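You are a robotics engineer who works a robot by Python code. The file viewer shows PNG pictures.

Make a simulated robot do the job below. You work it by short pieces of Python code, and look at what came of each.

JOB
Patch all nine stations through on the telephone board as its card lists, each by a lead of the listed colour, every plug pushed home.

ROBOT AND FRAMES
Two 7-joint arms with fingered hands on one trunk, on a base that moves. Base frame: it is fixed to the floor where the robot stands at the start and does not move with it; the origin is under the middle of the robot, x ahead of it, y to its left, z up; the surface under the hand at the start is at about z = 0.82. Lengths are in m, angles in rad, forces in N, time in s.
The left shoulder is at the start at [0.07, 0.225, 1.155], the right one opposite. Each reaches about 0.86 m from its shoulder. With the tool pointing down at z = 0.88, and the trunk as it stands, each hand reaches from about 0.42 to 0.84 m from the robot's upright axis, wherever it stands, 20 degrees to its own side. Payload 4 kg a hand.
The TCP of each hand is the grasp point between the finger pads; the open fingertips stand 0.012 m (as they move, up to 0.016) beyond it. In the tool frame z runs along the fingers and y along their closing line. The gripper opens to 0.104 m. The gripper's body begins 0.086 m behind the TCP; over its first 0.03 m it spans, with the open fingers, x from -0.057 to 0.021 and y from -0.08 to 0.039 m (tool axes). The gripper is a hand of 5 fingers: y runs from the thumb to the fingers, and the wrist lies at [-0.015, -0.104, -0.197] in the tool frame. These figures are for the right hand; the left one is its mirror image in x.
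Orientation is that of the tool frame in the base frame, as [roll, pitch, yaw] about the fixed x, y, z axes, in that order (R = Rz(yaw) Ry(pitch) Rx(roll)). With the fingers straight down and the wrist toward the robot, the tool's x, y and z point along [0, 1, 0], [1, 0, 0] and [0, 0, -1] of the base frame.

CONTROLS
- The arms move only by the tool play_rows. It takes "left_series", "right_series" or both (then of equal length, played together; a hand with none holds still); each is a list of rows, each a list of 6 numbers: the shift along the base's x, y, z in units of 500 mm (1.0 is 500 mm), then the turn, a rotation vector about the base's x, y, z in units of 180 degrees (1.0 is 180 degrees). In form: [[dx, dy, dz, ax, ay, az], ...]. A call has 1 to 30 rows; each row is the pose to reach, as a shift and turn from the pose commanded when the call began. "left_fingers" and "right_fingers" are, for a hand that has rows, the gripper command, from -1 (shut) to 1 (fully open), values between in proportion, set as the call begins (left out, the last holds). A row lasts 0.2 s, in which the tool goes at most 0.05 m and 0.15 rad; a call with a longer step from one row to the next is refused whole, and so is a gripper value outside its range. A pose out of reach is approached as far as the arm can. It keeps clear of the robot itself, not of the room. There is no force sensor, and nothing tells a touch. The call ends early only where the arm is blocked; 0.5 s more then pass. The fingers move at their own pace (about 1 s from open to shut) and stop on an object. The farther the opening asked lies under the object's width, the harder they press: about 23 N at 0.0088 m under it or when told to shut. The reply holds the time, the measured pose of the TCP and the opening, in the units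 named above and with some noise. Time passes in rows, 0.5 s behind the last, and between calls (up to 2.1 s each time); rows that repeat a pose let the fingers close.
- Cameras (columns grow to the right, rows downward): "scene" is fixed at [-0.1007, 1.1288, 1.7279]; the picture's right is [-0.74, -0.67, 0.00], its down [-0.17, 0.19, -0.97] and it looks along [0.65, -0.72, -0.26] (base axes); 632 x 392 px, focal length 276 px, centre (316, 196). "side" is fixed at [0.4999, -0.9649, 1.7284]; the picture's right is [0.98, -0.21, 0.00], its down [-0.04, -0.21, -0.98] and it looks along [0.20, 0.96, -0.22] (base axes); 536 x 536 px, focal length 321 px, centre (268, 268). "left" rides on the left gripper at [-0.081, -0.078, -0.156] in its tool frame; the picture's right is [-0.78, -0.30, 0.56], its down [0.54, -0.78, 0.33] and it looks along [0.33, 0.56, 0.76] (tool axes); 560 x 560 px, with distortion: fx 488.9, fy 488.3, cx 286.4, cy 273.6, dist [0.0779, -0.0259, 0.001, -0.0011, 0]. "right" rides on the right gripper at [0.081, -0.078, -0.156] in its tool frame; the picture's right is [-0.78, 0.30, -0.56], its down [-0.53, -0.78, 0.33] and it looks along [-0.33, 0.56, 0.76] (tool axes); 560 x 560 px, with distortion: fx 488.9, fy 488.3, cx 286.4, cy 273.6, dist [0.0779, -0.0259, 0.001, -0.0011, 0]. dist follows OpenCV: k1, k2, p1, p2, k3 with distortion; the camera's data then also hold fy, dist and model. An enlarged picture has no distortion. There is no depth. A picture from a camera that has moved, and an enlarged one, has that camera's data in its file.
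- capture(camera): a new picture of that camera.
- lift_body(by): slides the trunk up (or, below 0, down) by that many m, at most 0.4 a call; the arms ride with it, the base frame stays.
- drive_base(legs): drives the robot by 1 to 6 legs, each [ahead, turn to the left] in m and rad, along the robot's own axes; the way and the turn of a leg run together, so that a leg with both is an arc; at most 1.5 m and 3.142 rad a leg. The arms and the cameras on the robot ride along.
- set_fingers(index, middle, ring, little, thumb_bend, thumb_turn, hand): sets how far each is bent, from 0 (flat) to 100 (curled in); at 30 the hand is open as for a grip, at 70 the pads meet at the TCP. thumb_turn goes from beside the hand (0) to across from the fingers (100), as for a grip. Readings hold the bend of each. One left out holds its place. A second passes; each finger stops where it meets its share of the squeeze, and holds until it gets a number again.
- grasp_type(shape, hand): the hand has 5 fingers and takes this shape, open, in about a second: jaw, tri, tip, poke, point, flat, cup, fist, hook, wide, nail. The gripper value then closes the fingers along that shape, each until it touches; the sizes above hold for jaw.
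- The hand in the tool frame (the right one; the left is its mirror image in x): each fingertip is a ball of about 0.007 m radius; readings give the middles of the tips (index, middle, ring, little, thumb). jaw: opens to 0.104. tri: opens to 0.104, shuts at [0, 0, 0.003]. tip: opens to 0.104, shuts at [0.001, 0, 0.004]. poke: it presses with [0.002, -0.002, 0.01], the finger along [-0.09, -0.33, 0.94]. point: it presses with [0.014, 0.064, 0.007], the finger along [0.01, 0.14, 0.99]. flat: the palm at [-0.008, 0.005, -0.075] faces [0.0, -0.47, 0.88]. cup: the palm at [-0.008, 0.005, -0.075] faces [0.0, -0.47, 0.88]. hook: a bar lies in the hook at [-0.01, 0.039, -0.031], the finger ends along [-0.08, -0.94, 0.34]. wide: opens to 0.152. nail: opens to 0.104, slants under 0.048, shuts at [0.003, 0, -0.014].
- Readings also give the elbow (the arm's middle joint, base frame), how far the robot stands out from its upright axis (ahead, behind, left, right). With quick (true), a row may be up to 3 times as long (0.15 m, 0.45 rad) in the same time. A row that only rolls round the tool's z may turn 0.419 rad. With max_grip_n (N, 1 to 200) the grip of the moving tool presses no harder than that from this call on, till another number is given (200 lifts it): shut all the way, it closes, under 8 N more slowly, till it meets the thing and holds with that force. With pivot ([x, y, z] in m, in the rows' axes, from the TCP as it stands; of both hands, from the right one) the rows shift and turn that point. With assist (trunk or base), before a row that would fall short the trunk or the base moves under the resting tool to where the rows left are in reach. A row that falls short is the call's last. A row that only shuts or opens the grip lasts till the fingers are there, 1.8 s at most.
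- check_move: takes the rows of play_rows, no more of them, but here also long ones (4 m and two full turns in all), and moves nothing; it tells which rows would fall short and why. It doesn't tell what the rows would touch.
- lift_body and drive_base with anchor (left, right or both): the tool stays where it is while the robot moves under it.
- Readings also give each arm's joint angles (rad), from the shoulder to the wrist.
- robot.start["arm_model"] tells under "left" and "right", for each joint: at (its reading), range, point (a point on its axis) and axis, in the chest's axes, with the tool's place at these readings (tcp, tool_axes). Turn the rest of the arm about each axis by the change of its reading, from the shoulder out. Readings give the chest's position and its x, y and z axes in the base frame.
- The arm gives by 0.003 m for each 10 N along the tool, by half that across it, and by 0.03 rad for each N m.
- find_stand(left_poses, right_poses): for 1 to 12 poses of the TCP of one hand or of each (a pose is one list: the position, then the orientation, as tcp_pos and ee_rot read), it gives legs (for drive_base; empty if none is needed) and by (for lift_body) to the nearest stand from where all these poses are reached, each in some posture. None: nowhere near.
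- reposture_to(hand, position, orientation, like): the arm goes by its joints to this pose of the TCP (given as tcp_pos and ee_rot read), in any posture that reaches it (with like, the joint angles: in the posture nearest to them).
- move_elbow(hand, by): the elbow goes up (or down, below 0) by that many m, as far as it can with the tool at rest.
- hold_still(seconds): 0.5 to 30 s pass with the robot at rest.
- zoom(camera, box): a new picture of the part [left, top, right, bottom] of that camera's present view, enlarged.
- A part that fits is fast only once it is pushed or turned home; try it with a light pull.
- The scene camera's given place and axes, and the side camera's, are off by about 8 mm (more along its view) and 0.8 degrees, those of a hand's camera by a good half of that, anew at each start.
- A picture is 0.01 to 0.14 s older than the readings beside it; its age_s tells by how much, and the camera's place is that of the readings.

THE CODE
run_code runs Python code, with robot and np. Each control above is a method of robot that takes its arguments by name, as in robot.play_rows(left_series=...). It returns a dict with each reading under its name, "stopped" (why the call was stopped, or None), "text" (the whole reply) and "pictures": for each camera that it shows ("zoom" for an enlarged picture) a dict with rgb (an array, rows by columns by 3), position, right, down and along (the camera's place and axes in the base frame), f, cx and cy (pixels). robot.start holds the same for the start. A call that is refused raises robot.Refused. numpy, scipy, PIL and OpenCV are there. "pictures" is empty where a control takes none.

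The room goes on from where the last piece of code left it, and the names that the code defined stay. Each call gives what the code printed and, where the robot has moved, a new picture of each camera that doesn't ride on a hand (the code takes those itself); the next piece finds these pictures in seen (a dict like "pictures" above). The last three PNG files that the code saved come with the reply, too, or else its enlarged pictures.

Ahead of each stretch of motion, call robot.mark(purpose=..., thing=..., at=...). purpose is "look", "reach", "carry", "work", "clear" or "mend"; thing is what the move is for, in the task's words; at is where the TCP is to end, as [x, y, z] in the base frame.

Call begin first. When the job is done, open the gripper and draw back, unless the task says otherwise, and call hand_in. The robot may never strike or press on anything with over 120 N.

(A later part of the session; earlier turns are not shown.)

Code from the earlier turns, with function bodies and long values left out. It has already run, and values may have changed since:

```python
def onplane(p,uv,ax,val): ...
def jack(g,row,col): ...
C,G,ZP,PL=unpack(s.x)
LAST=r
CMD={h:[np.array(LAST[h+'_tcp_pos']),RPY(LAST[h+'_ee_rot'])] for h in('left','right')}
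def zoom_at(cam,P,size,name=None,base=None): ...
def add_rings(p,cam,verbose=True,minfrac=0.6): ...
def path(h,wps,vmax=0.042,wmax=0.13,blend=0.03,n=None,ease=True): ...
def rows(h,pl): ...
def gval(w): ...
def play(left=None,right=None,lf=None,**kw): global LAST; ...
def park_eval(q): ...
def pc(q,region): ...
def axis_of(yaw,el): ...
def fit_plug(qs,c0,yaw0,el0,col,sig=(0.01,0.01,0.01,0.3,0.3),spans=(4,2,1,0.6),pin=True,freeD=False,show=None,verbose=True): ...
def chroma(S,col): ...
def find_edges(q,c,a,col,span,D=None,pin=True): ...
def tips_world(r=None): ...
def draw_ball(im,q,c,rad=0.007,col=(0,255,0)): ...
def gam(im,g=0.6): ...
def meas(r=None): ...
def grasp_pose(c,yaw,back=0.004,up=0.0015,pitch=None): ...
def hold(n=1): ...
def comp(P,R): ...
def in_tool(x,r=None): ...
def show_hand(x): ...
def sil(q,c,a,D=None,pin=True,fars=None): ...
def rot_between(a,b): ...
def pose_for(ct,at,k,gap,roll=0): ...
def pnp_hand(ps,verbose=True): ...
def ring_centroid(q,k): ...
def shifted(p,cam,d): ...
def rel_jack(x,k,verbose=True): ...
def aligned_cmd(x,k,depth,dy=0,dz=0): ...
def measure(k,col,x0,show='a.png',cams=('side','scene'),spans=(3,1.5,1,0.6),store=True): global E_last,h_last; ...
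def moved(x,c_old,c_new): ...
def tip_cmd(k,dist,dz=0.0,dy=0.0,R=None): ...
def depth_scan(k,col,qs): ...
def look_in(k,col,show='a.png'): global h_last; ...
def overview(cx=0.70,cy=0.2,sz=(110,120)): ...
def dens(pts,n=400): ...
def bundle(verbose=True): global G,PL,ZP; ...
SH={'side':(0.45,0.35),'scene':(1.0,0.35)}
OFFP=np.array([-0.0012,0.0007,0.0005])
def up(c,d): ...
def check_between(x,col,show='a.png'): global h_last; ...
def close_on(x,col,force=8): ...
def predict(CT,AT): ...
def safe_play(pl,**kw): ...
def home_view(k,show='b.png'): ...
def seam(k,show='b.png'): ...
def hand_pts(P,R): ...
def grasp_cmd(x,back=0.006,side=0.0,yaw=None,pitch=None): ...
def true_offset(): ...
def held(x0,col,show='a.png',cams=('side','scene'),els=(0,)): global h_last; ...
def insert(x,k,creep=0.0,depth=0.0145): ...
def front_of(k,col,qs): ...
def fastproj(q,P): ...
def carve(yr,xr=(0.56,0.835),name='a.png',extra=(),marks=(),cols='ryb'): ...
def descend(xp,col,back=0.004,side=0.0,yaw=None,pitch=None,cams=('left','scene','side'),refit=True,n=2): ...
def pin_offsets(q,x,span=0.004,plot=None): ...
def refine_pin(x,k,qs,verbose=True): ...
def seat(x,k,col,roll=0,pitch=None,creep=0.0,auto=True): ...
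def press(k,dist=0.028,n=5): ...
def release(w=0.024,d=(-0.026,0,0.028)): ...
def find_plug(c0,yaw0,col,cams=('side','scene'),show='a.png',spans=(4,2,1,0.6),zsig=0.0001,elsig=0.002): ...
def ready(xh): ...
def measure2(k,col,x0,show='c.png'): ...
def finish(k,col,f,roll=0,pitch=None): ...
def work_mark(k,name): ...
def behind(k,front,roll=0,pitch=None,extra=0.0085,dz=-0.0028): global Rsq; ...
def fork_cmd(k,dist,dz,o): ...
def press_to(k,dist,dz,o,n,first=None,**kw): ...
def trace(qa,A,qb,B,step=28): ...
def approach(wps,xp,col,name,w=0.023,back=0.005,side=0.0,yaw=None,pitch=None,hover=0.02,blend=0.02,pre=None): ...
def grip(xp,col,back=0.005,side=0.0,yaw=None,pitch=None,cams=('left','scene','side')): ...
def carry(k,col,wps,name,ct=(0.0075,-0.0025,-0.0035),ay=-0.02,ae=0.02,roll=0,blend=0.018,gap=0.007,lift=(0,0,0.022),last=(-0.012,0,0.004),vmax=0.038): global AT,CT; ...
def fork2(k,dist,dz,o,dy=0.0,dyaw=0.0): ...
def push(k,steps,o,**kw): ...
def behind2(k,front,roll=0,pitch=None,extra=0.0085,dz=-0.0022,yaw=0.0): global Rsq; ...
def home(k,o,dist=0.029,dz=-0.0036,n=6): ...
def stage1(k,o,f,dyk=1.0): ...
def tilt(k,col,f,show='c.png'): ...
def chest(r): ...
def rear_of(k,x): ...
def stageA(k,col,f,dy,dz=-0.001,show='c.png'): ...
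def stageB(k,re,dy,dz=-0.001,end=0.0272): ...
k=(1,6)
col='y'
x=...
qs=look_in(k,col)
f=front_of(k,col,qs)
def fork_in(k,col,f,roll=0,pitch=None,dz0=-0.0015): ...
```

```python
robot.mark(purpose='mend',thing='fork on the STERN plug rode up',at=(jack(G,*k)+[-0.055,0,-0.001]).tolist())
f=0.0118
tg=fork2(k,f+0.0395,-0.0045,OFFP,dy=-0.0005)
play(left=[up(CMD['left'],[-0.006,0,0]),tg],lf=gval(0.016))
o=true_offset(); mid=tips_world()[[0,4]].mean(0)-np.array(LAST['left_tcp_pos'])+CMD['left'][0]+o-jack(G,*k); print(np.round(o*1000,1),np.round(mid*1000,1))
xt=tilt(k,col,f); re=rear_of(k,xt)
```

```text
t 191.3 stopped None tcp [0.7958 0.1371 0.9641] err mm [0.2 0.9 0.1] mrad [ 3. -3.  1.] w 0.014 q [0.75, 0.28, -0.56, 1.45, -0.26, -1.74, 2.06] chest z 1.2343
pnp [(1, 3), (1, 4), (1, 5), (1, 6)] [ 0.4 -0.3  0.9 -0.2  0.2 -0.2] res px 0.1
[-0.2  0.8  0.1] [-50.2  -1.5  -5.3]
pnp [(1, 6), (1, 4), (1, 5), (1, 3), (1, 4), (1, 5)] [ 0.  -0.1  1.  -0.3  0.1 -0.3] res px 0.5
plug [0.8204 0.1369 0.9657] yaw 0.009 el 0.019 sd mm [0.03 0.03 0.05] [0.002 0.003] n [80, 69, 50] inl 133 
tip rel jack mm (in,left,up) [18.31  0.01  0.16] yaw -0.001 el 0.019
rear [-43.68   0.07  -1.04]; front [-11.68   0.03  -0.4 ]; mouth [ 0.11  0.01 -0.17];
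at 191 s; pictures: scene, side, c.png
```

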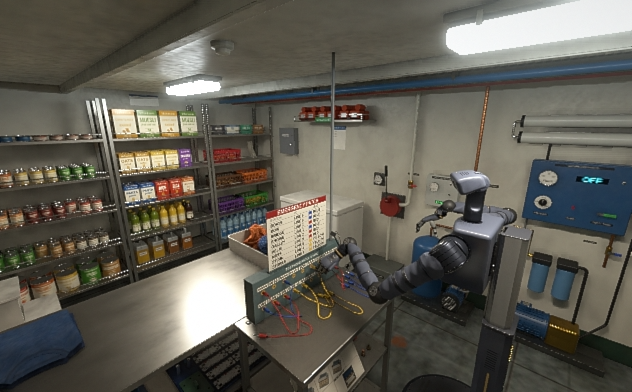

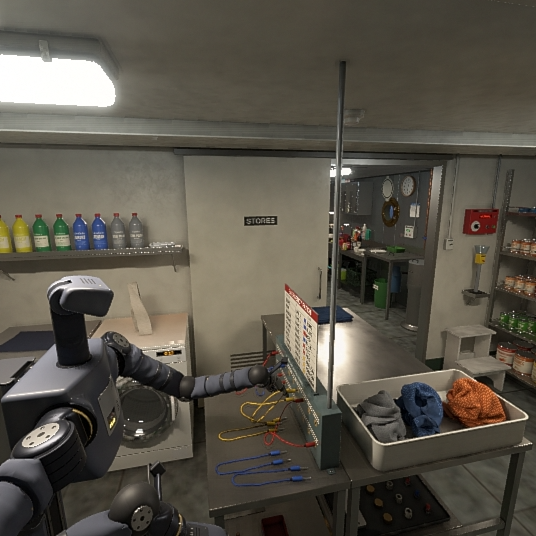

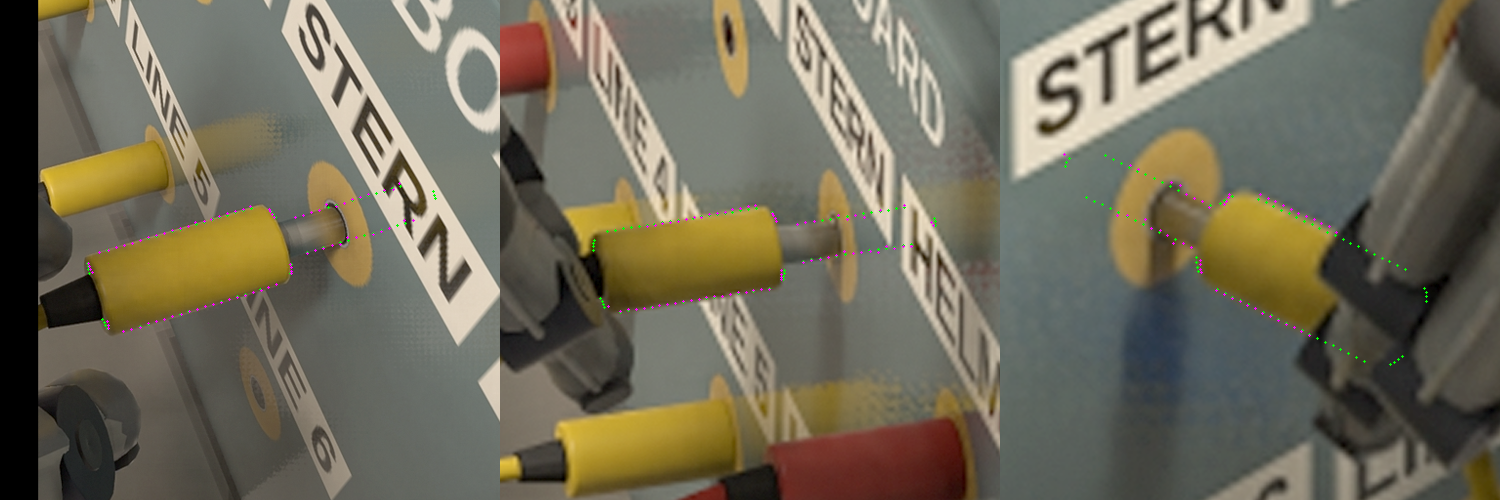

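```python
work_mark(k,'yellow plug home in STERN')
r=play(left=hold(1)+[fork2(k,0.0455,-0.0032,OFFP,0.0)],lf=gval(0.002),max_grip_n=23)
t=tips_world()[[0,4]]-jack(G,*k); print(np.round(t*1000,1).tolist(),np.linalg.norm(t[0]-t[1]))
xt=tilt(k,col,0.0115); re=rear_of(k,xt)
if np.linalg.norm(t[0]-t[1])>0.013 and abs(t[:,2].mean()-re[2])<0.004:
    y=-0.0006-0.8*re[1]; z=-0.0032-0.8*re[2]-0.0008
    r=push(k,[(0.039,z,y,0),(0.033,z,y,0),(0.0272,z,y,0)],OFFP); seam(k,'c.png')
oa,ob=overview(0.70,0.16,(90,110))
```

```text
t 193.0 stopped None tcp [0.7964 0.1389 0.9648] err mm [-5.   2.1 -0.5] mrad [ 3. -0.  3.] w 0.0 q [0.76, 0.28, -0.55, 1.43, -0.26, -1.74, 2.05] chest z 1.2344
[[-48.9, 6.4, -4.0], [-50.7, -5.6, -5.3]] 0.012218837915284735
pnp [(1, 6), (1, 4), (1, 5), (1, 4), (1, 5)] [-0.3 -1.1  1.3 -1.5  0.   0.6] res px 0.3
plug [0.8206 0.1368 0.9674] yaw 0.010 el -0.018 sd mm [0.03 0.03 0.04] [0.002 0.002] n [80, 69, 62] inl 141 
tip rel jack mm (in,left,up) [18.51 -0.09  0.07] yaw 0.000 el -0.018
rear [-43.48  -0.09   1.21]; front [-11.49  -0.09   0.63]; mouth [ 0.01 -0.09  0.42];
at 193 s; pictures: scene, side, c.png, a.png, b.png
```

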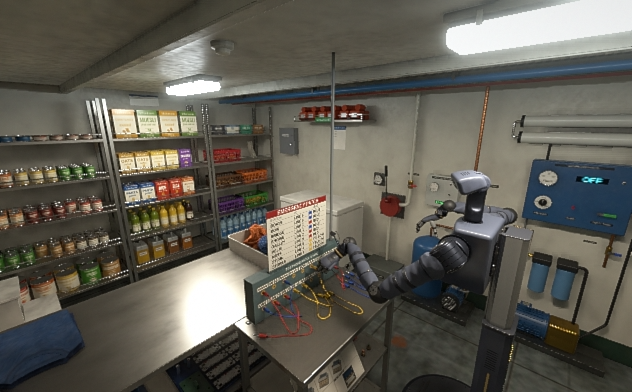

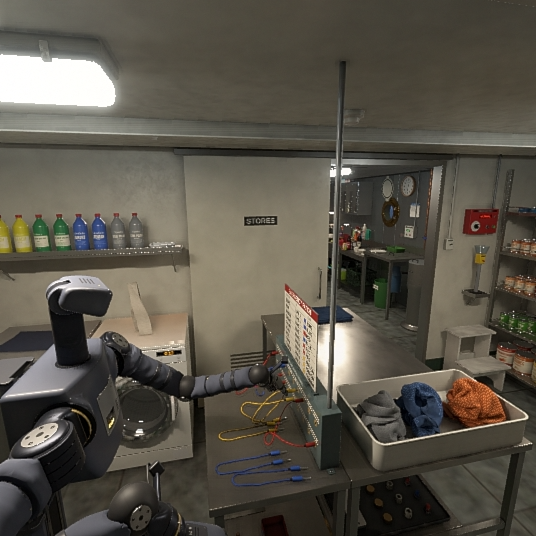

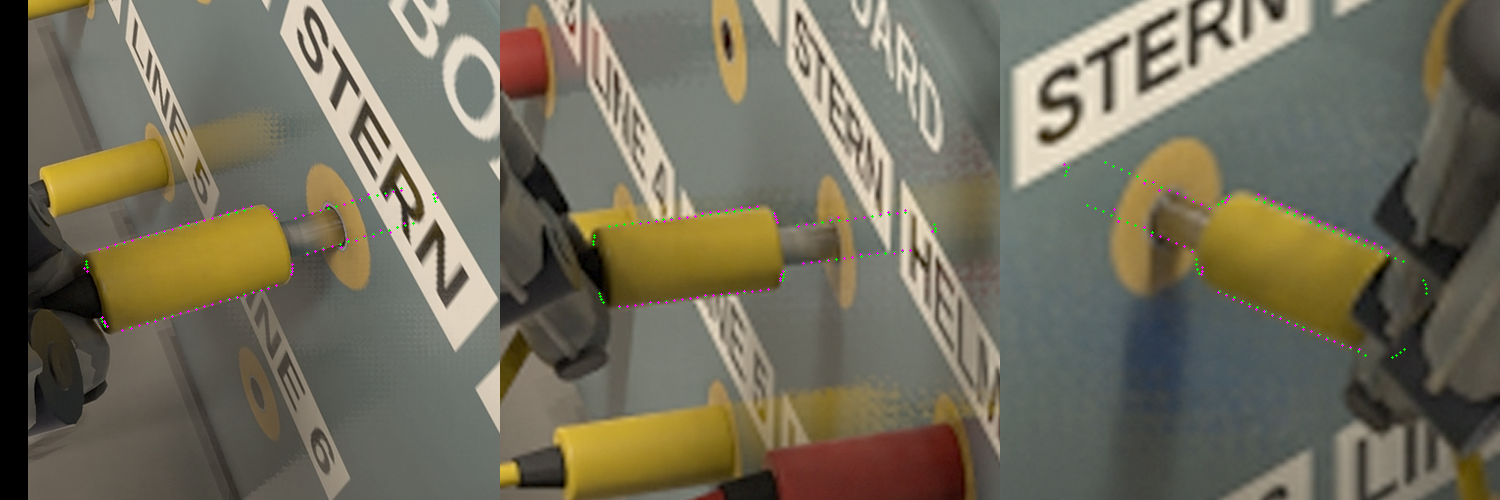

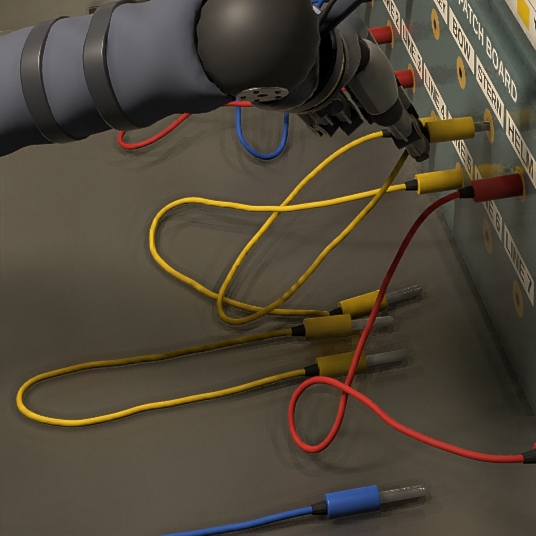

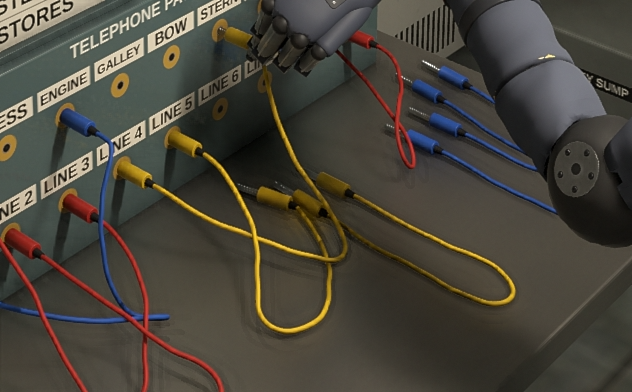

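```python
r=push(k,[(0.040,-0.0034,-0.0004,0),(0.034,-0.0036,-0.0006,0),(0.0285,-0.0036,-0.0006,0)],OFFP); seam(k,'c.png'); home_view(k,'b.png')
```

```text
t 194.1 stopped None tcp [0.8092 0.1371 0.9633] err mm [-9.2  0.8 -1.6] mrad [1. 6. 8.] w 0.0 q [0.79, 0.25, -0.55, 1.35, -0.26, -1.7, 2.05] chest z 1.2353
defl [-8.   0.1 -2.1] tips [[-36.1, 4.6, -5.5], [-39.5, -5.6, -6.5]]
px/mm 16.0
at 194 s; pictures: scene, side, c.png, b.png
```

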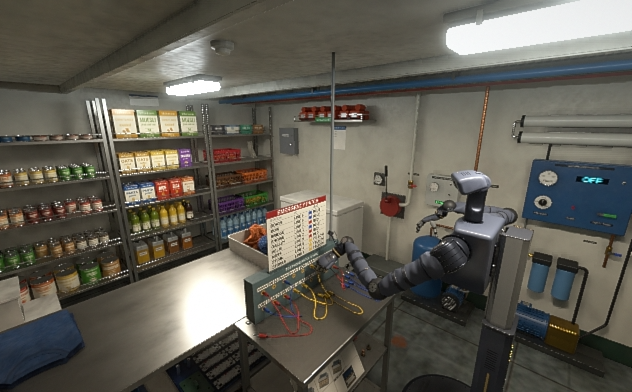

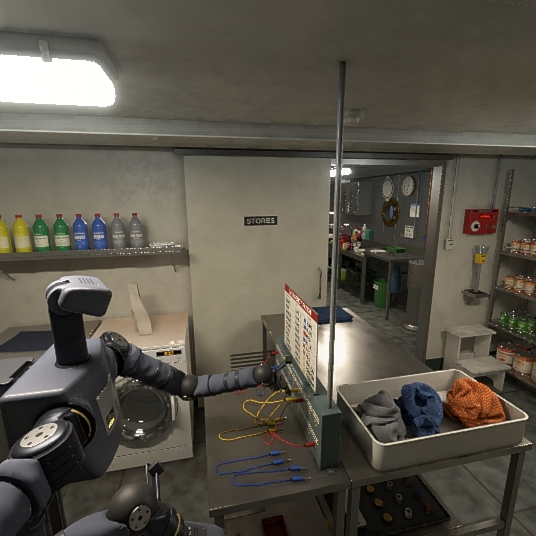

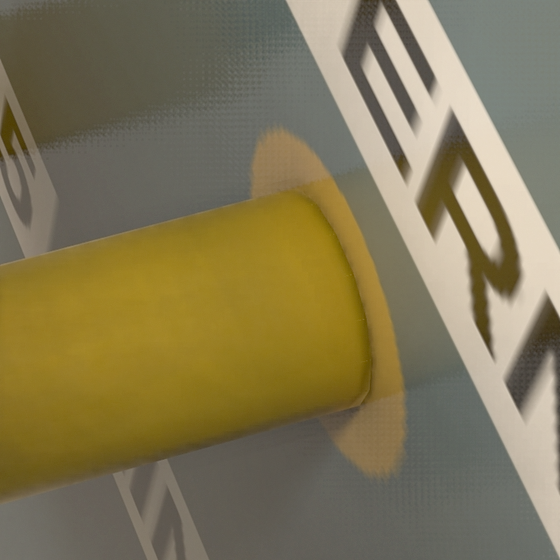

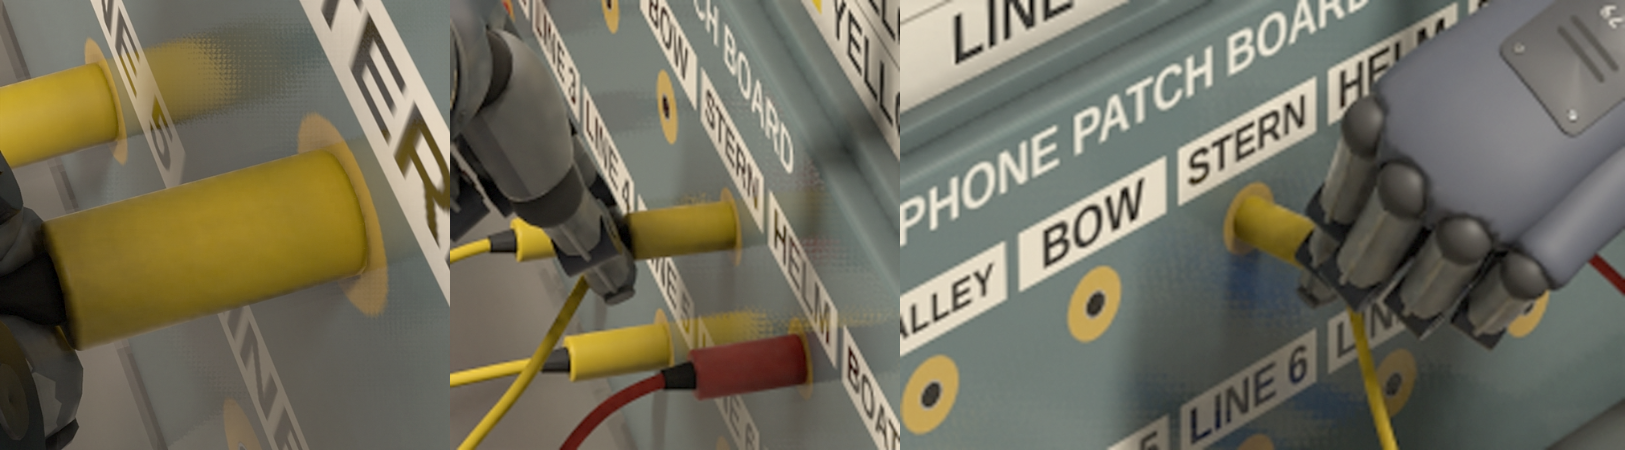

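```python
oa,ob=overview(0.72,0.13,(70,80))
```

```text
at 194 s; pictures: a.png, b.png
```

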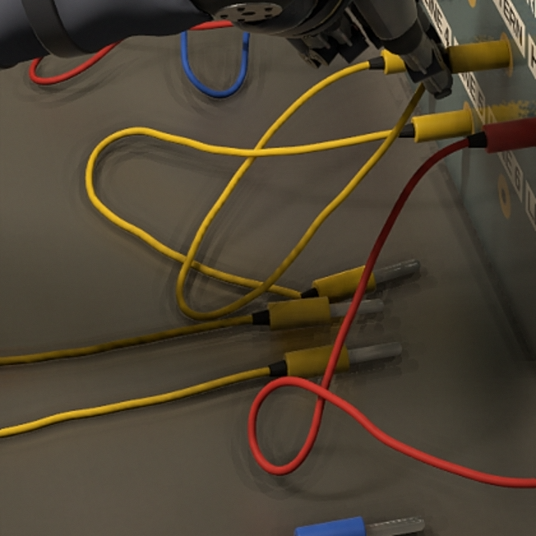

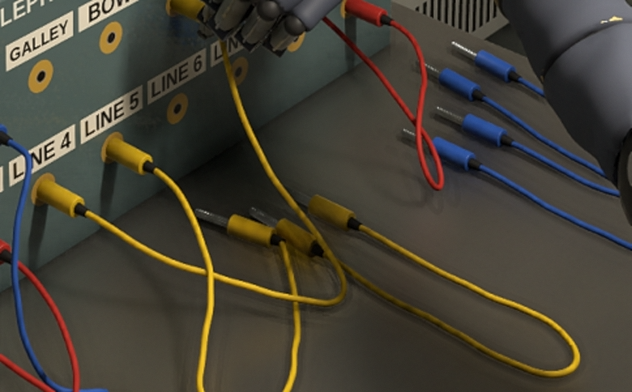

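```python
qa=shifted(oa,'side',SH['side']); qb=shifted(ob,'scene',SH['scene'])
np.set_printoptions(precision=3)
print('T6->L4'); print(trace(qa,[(421,90),(400,125),(375,160),(345,195),(318,222),(295,255),(270,285),(240,305),(205,315),(186,308),(181,285),(190,255),(210,215),(235,180),(262,145),(295,103),(330,77),(368,65)],qb,[(222,40),(232,85),(248,130),(268,170),(292,203),(315,232),(335,262),(344,285),(338,300),(320,303),(295,297),(260,289),(220,277),(180,265),(140,247),(110,227),(87,212)],step=20))
print('T7->L9'); print(trace(qa,[(468,144),(440,155),(415,178),(395,212),(372,260),(350,315),(333,360),(322,400),(312,440),(298,462),(280,470),(260,460),(251,430),(258,400),(278,383),(300,382),(330,396),(375,430),(420,455),(480,478),(535,484)],qb,[(285,-45),(300,-25),(315,-2),(328,20),(355,50),(385,82),(408,112),(420,140),(426,170),(433,184),(440,187),(442,175),(435,152),(425,135),(420,120),(424,95),(424,65),(415,42),(400,27),(392,22)],step=20))
np.set_printoptions(precision=4)
x9=find_plug(onplane(qa,(344,283),2,ZP),0.2,'y',show='a.png'); x10=find_plug(onplane(qa,(299,313),2,ZP),0.0,'y',show='b.png'); x11=find_plug(onplane(qa,(316,361),2,ZP),0.0,'y',show='c.png')
```

```text
T6->L4
[[0.802 0.14  0.95  0.   ]
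 [0.794 0.142 0.933 0.   ]
 [0.784 0.145 0.916 0.   ]
 [0.773 0.146 0.901 0.   ]
 [0.762 0.147 0.887 0.   ]
 [0.749 0.148 0.874 0.   ]
 [0.737 0.145 0.862 0.   ]
 [0.726 0.141 0.85  0.   ]
 [0.712 0.141 0.84  0.   ]
 [0.697 0.144 0.831 0.   ]
 [0.68  0.154 0.825 0.   ]
 [0.678 0.177 0.826 0.   ]
 [0.687 0.191 0.834 0.   ]
 [0.698 0.205 0.841 0.   ]
 [0.71  0.218 0.847 0.   ]
 [0.724 0.23  0.853 0.   ]
 [0.739 0.243 0.859 0.   ]
 [0.753 0.255 0.866 0.   ]
 [0.769 0.263 0.873 0.   ]
 [0.787 0.267 0.879 0.   ]]
T7->L9
[[ 0.804  0.058  0.974  0.   ]
 [ 0.787  0.062  0.965  0.   ]
 [ 0.774  0.062  0.95   0.   ]
 [ 0.763  0.056  0.936  0.   ]
 [ 0.753  0.049  0.923  0.   ]
 [ 0.744  0.042  0.91   0.   ]
 [ 0.735  0.035  0.896  0.   ]
 [ 0.727  0.028  0.882  0.   ]
 [ 0.721  0.023  0.866  0.   ]
 [ 0.715  0.022  0.846  0.   ]
 [ 0.701  0.028  0.832  0.   ]
 [ 0.689  0.034  0.843  0.   ]
 [ 0.692  0.037  0.862  0.   ]
 [ 0.707  0.034  0.875  0.   ]
 [ 0.722  0.017  0.88   0.   ]
 [ 0.733 -0.002  0.881  0.   ]
 [ 0.744 -0.018  0.879  0.   ]
 [ 0.757 -0.033  0.88   0.   ]
 [ 0.771 -0.045  0.88   0.   ]
 [ 0.786 -0.055  0.88   0.   ]]
plug [0.7631 0.1525 0.8289] yaw 0.199 el -0.010 sd mm [0.07 0.05 0.04] [0.002 0.002] n [71, 70] inl 100 
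plug [0.7353 0.1367 0.8289] yaw -0.059 el -0.012 sd mm [0.06 0.06 0.05] [0.003 0.002] n [50, 50] inl 74 
plug [0.7363 0.0989 0.8288] yaw 0.031 el -0.004 sd mm [0.07 0.05 0.04] [0.003 0.002] n [54, 84] inl 111
at 194 s; pictures: a.png, b.png, c.png
```

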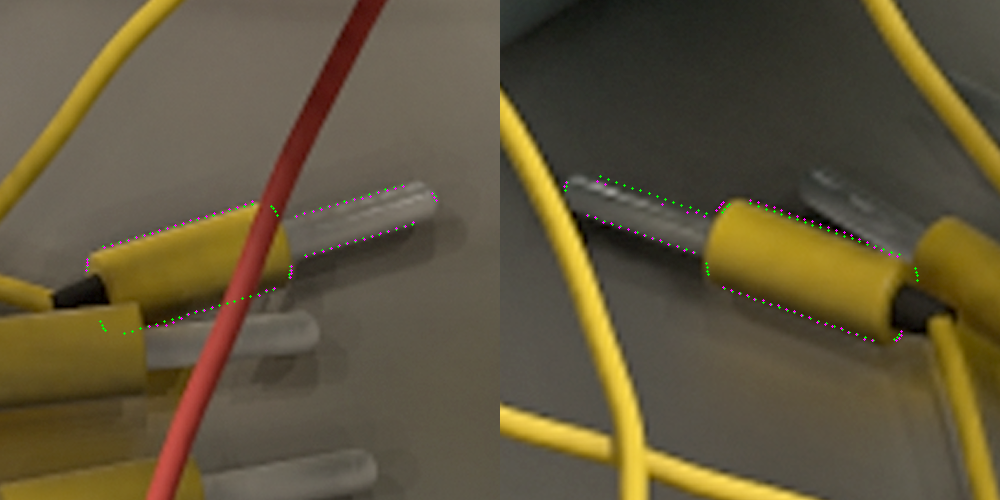

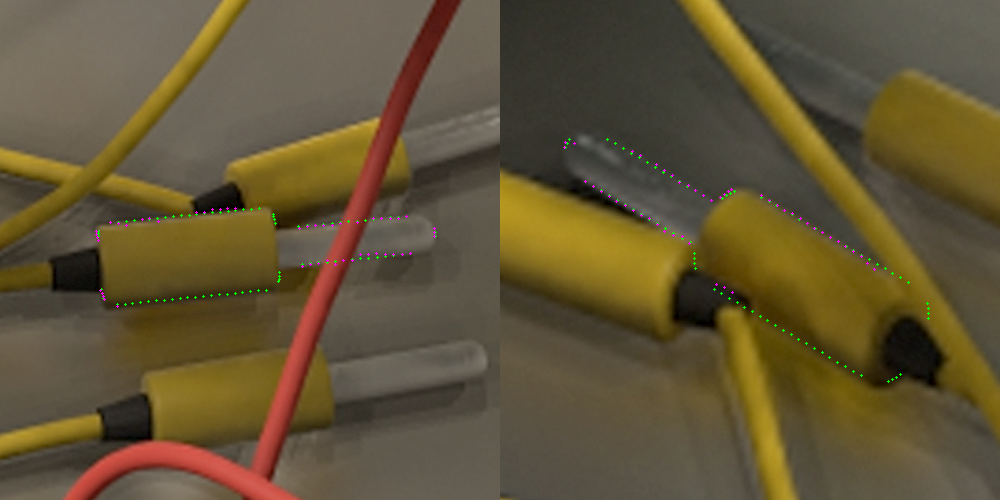

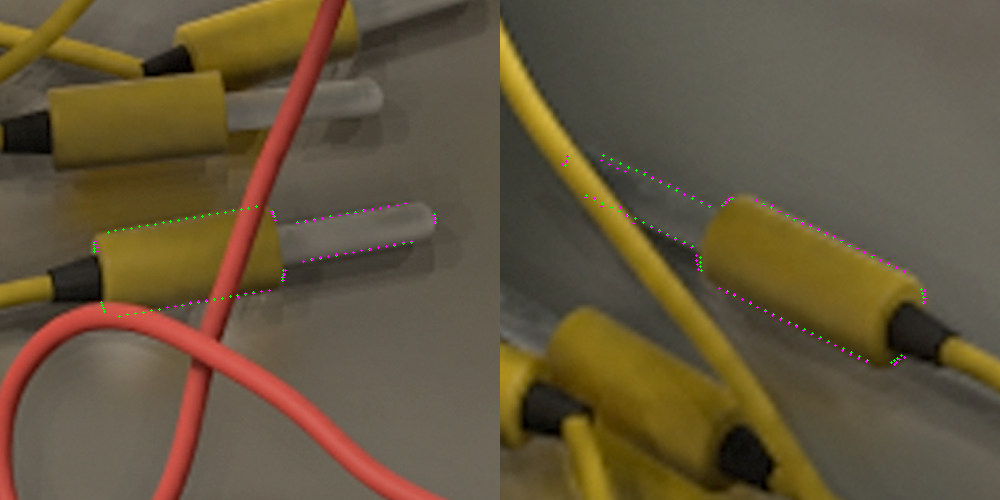

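```python
release(0.022,d=(-0.036,-0.002,0.014))
xp=x11
r=approach([[0.745,0.108,0.96],[0.728,0.098,0.91]],xp,'y','yellow plug for LINE 7',w=0.022,yaw=0.05)
oa,ob=overview(0.72,0.10,(70,80))
xp2=find_plug(xp[:3],xp[3],'y',cams=('left','side'),show='c.png')
```

```text
t 195.2 stopped None tcp [0.7803 0.1364 0.979 ] err mm [-2.1  2.1  0.1] mrad [-0. -2.  2.] w 0.0238 q [0.73, 0.29, -0.53, 1.54, -0.26, -1.8, 2.02] chest z 1.2353
t 196.8 stopped None tcp [0.7305 0.0995 0.8525] err mm [0.4 0.7 2. ] mrad [ 1. -4. -0.] w 0.024 q [0.5, 0.24, -0.64, 1.5, -0.39, -1.7, 2.28] chest z 1.2344
plug [0.7378 0.0988 0.829 ] yaw 0.035 el -0.012 sd mm [0.04 0.04 0.08] [0.002 0.004] n [76, 44] inl 105
at 197 s; pictures: scene, side, a.png, b.png, c.png
```

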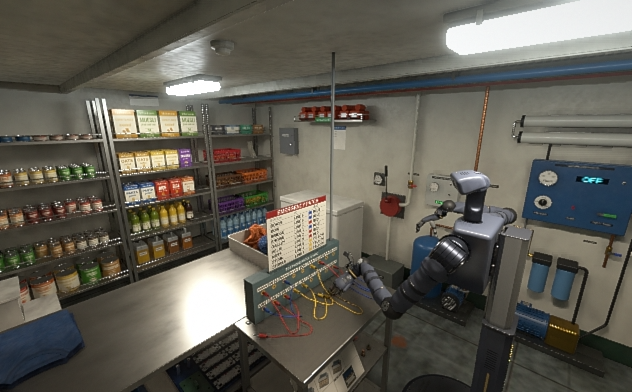

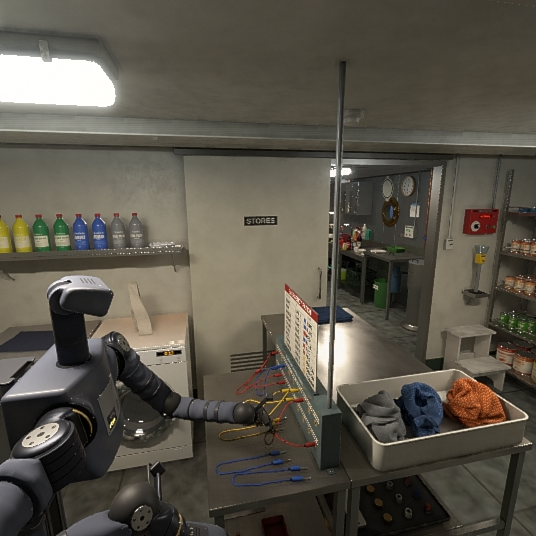

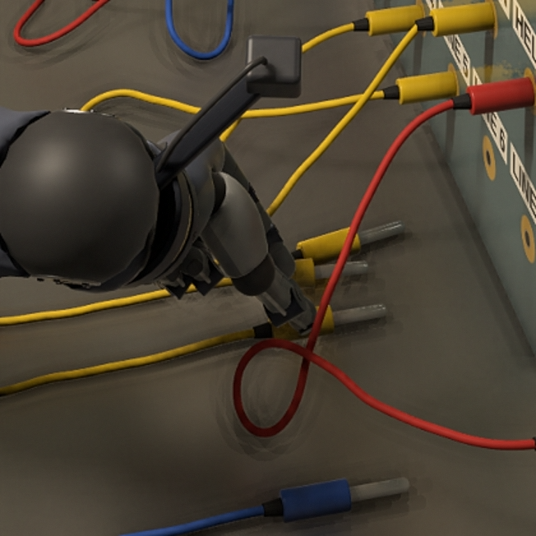

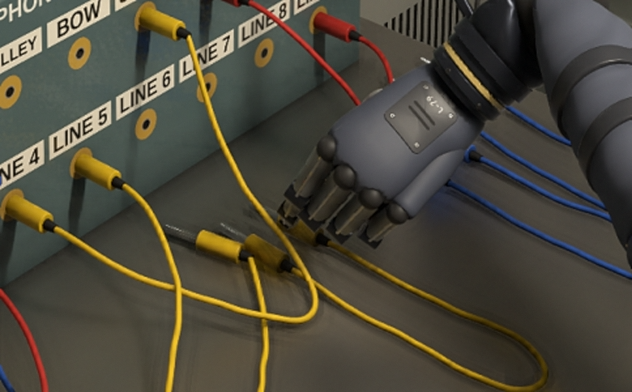

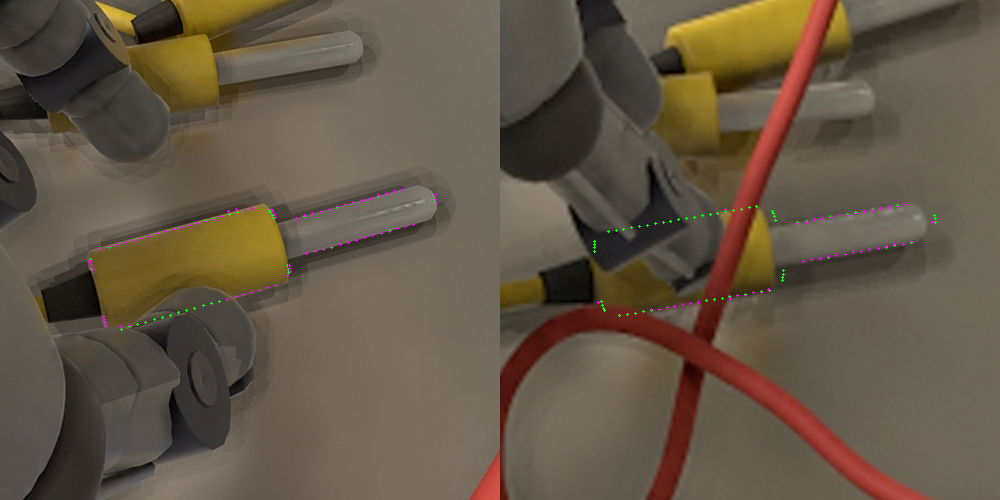

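```python
xh=grip(xp2,'y',yaw=0.05,back=0.005,cams=('left','side'))
```

```text
pnp [] [0. 0. 0. 0. 0. 0.] res px None
offset [0.4 0.7 2. ]
plug [0.7381 0.0988 0.8291] yaw 0.038 el -0.018 sd mm [0.04 0.03 0.07] [0.001 0.003] n [75, 42] inl 101 
t 197.6 stopped None tcp [0.7312 0.1    0.8311] err mm [0.5 1.5 1.5] mrad [ 2. -7.  0.] w 0.0244 q [0.48, 0.24, -0.64, 1.45, -0.4, -1.65, 2.31] chest z 1.2353
[[0.7332 0.119  0.8277]
 [0.7344 0.0812 0.8292]]
in hand (fwd,left,up mm from TCP) [ 6.55 -2.42 -3.27] axis [ 0.999 -0.012 -0.03 ] tipmid [ 2.6  0.  -2.6]
t 198.5 stopped None tcp [0.7293 0.101  0.8308] err mm [-1.4  2.5  1.2] mrad [ 2. -5.  0.] w 0.0208 q [0.48, 0.23, -0.64, 1.45, -0.4, -1.65, 2.31] chest z 1.2352
[-0.0009, 0.0127, 0.0032] [-0.0026, -0.0134, 0.0016]
in hand (fwd,left,up mm from TCP) [ 6.52 -2.7  -1.94] axis [ 0.999 -0.008 -0.032] tipmid [ 2.8 -0.4 -1. ]
at 198 s; pictures: scene, side, b.png, a.png
```

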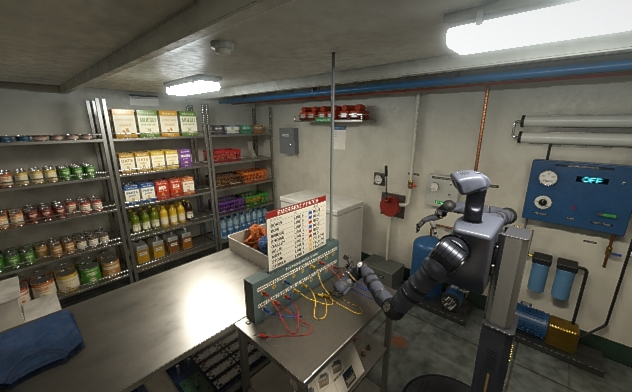

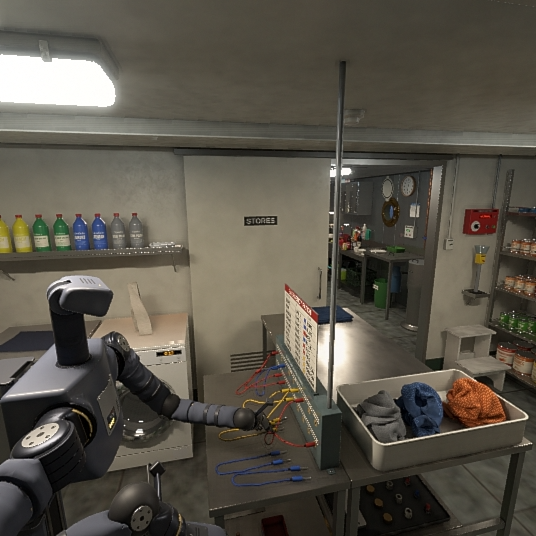

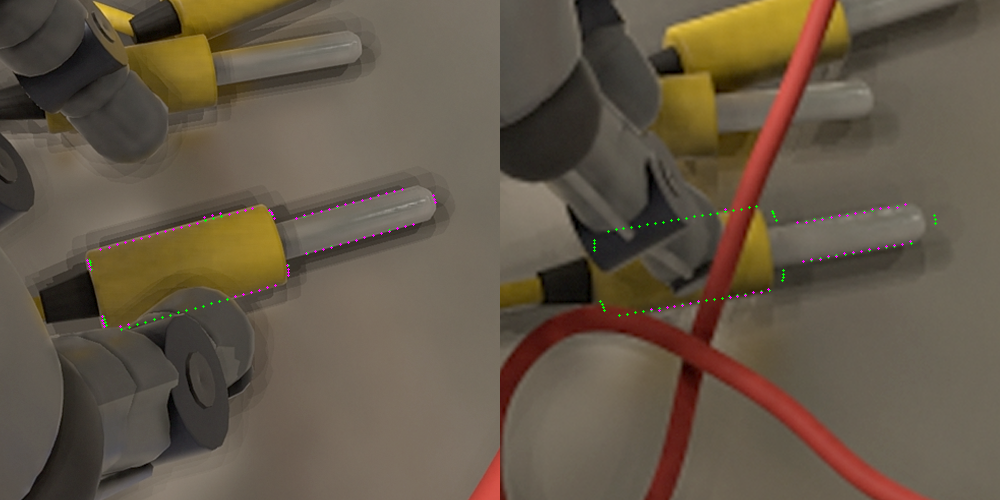

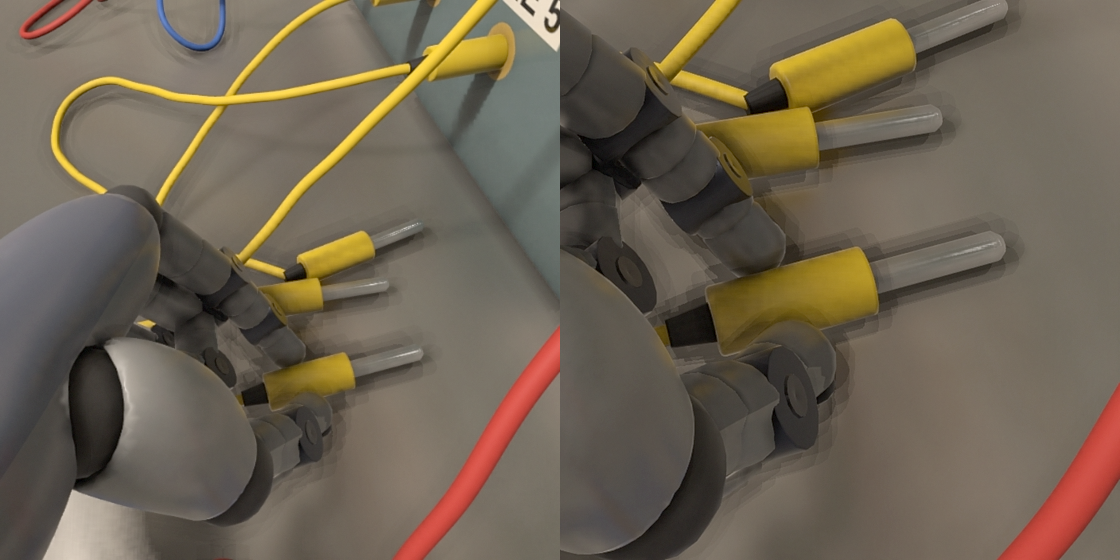

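```python
k=(0,7); col='y'
x=carry(k,col,[[0.765,0.101,0.875]],'yellow plug to LINE 7',ct=(0.0065,-0.002,-0.0032),lift=(0.004,0.001,0.016),last=(-0.006,0.014,0.001),blend=0.012,vmax=0.032)
oa,ob=overview(0.72,0.08,(80,90))
```

```text
t 200.2 stopped None tcp [0.7911 0.0737 0.8858] err mm [0.6 2.  1.4] mrad [ 6. -3. -0.] w 0.0121 q [0.7, 0.13, -0.64, 1.26, -0.36, -1.67, 2.22] chest z 1.2349
6 [-0.0017, 0.0119, 0.0037] [-0.0001, -0.0134, 0.002]
pnp [(0, 7), (0, 6), (1, 6), (0, 6), (1, 7)] [ 1.3 -0.1  0.1 -0.6  1.7 -1.5] res px 0.4
plug [0.7971 0.0718 0.8816] yaw -0.023 el 0.056 sd mm [0.04 0.04 0.06] [0.002 0.002] n [66, 52, 33] inl 124 
tip rel jack mm (in,left,up) [-5.72 -0.37  2.54] yaw -0.033 el 0.056
pin refine mm [-0.22 -0.14] [-0.001 -0.002] res [ 0.05  0.01  0.14 -0.1  -0.26  0.08]
tip rel jack mm (in,left,up) [-5.72 -0.6   2.37] yaw -0.034 el 0.054
pin refine mm [-0.22 -0.14] [-0.001 -0.002] res [ 0.05  0.01  0.14 -0.1  -0.26  0.08]
tip rel jack mm (in,left,up) [-5.71 -0.59  2.37] yaw -0.033 el 0.055
in hand (fwd,left,up mm from TCP) [ 6.04 -2.33 -4.2 ] axis [ 0.996 -0.053  0.074] tipmid [ 2.4 -0.7 -1.8]
at 200 s; pictures: scene, side, c.png, a.png, b.png
```

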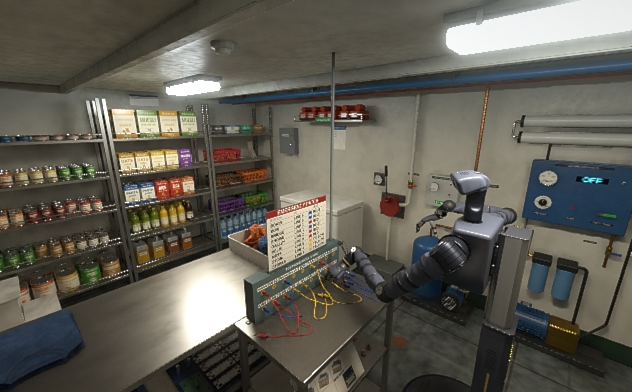

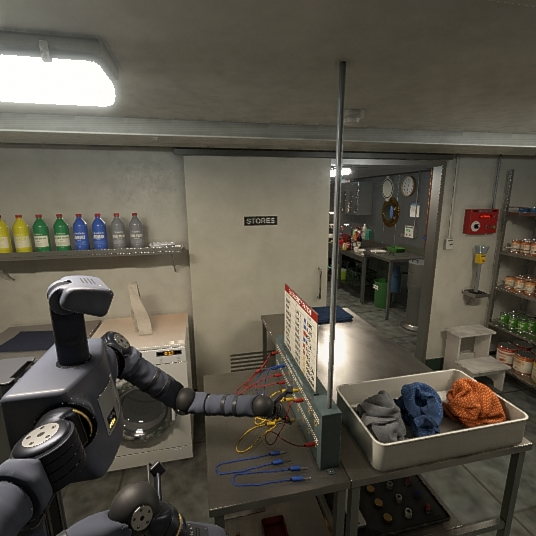

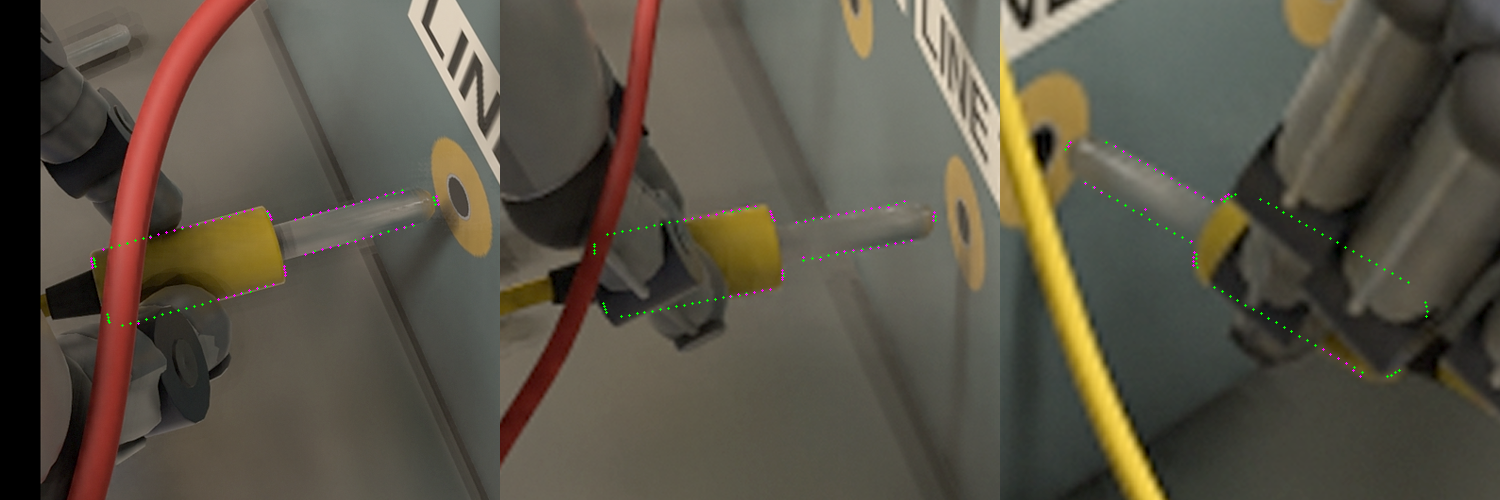

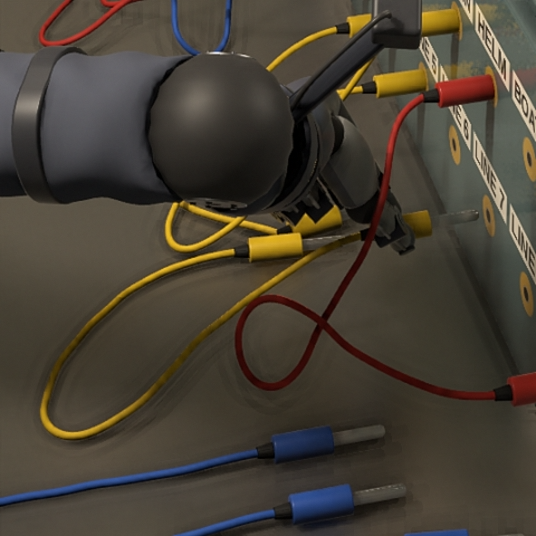

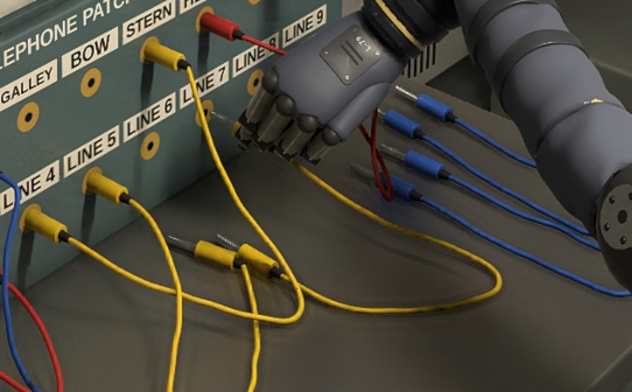

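```python
work_mark(k,'yellow plug into LINE 7')
insert(x,k)
qs=look_in(k,col); f=front_of(k,col,qs); print(f)
```

```text
t 201.8 stopped None tcp [0.8092 0.071  0.8839] err mm [-1.6  0.3 -1.1] mrad [ 3. -0. -3.] w 0.0119 q [0.79, 0.07, -0.62, 1.09, -0.35, -1.65, 2.2] chest z 1.2349
left [(np.float64(52.0), np.float64(20.5))]; side [(np.float64(74.2), np.float64(62.7)), (np.float64(32.2), np.float64(21.0))]; scene [(np.float64(74.2), np.float64(66.0)), (np.float64(9.2), np.float64(-0.0))]; 
0.020249999999999962
at 202 s; pictures: scene, side, a.png
```

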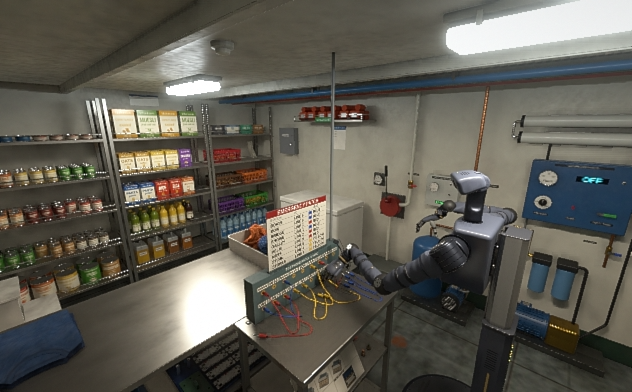

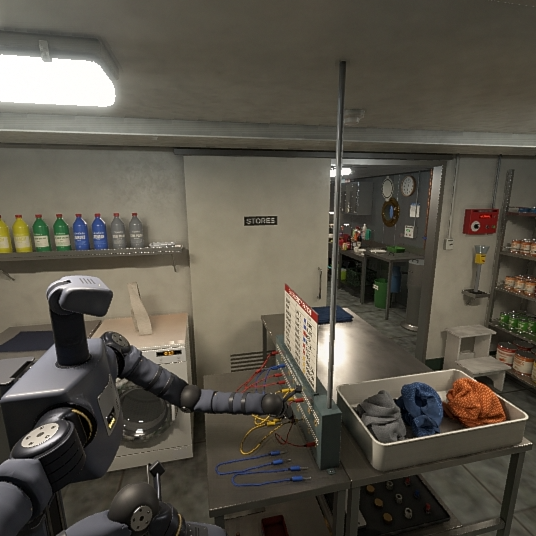

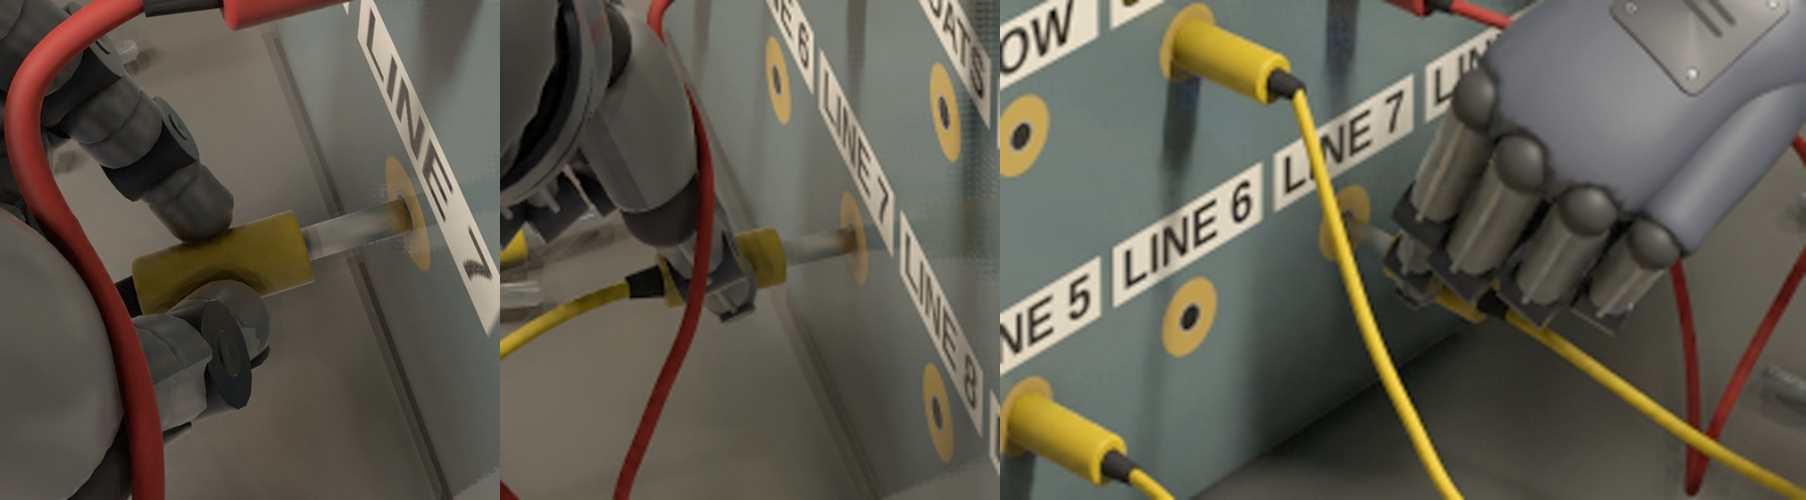

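```python
o,mid=behind2(k,f,dz=-0.004)
xt=tilt(k,col,f+0.0005); re=rear_of(k,xt)
```

```text
t 203.3 stopped None tcp [0.787  0.0717 0.8799] err mm [0.2 1.1 0.2] mrad [ 1. -4.  2.] w 0.0196 q [0.68, 0.15, -0.65, 1.29, -0.35, -1.65, 2.24] chest z 1.2358
pnp [(0, 6), (0, 7), (0, 6)] [ 0.1 -0.6  1.1 -0.4  0.   0.5] res px 0.2
offset [-0.2  1.6 -0.2] OFFP [-1.2  0.7  0.5] true tip mid [-60.5   0.1  -5. ]
pnp [(0, 7), (0, 6), (0, 6)] [ 0.1 -0.6  1.1 -0.4  0.   0.5] res px 0.2
plug [0.8126 0.0705 0.8798] yaw 0.018 el 0.037 sd mm [0.04 0.02 0.04] [0.001 0.002] n [83, 78, 58] inl 145 
tip rel jack mm (in,left,up) [ 9.85  0.06 -0.06] yaw 0.008 el 0.037
rear [-52.1   -0.44  -2.38]; front [-20.12  -0.18  -1.18]; mouth [ 0.61 -0.01 -0.4 ];
at 203 s; pictures: scene, side, c.png
```

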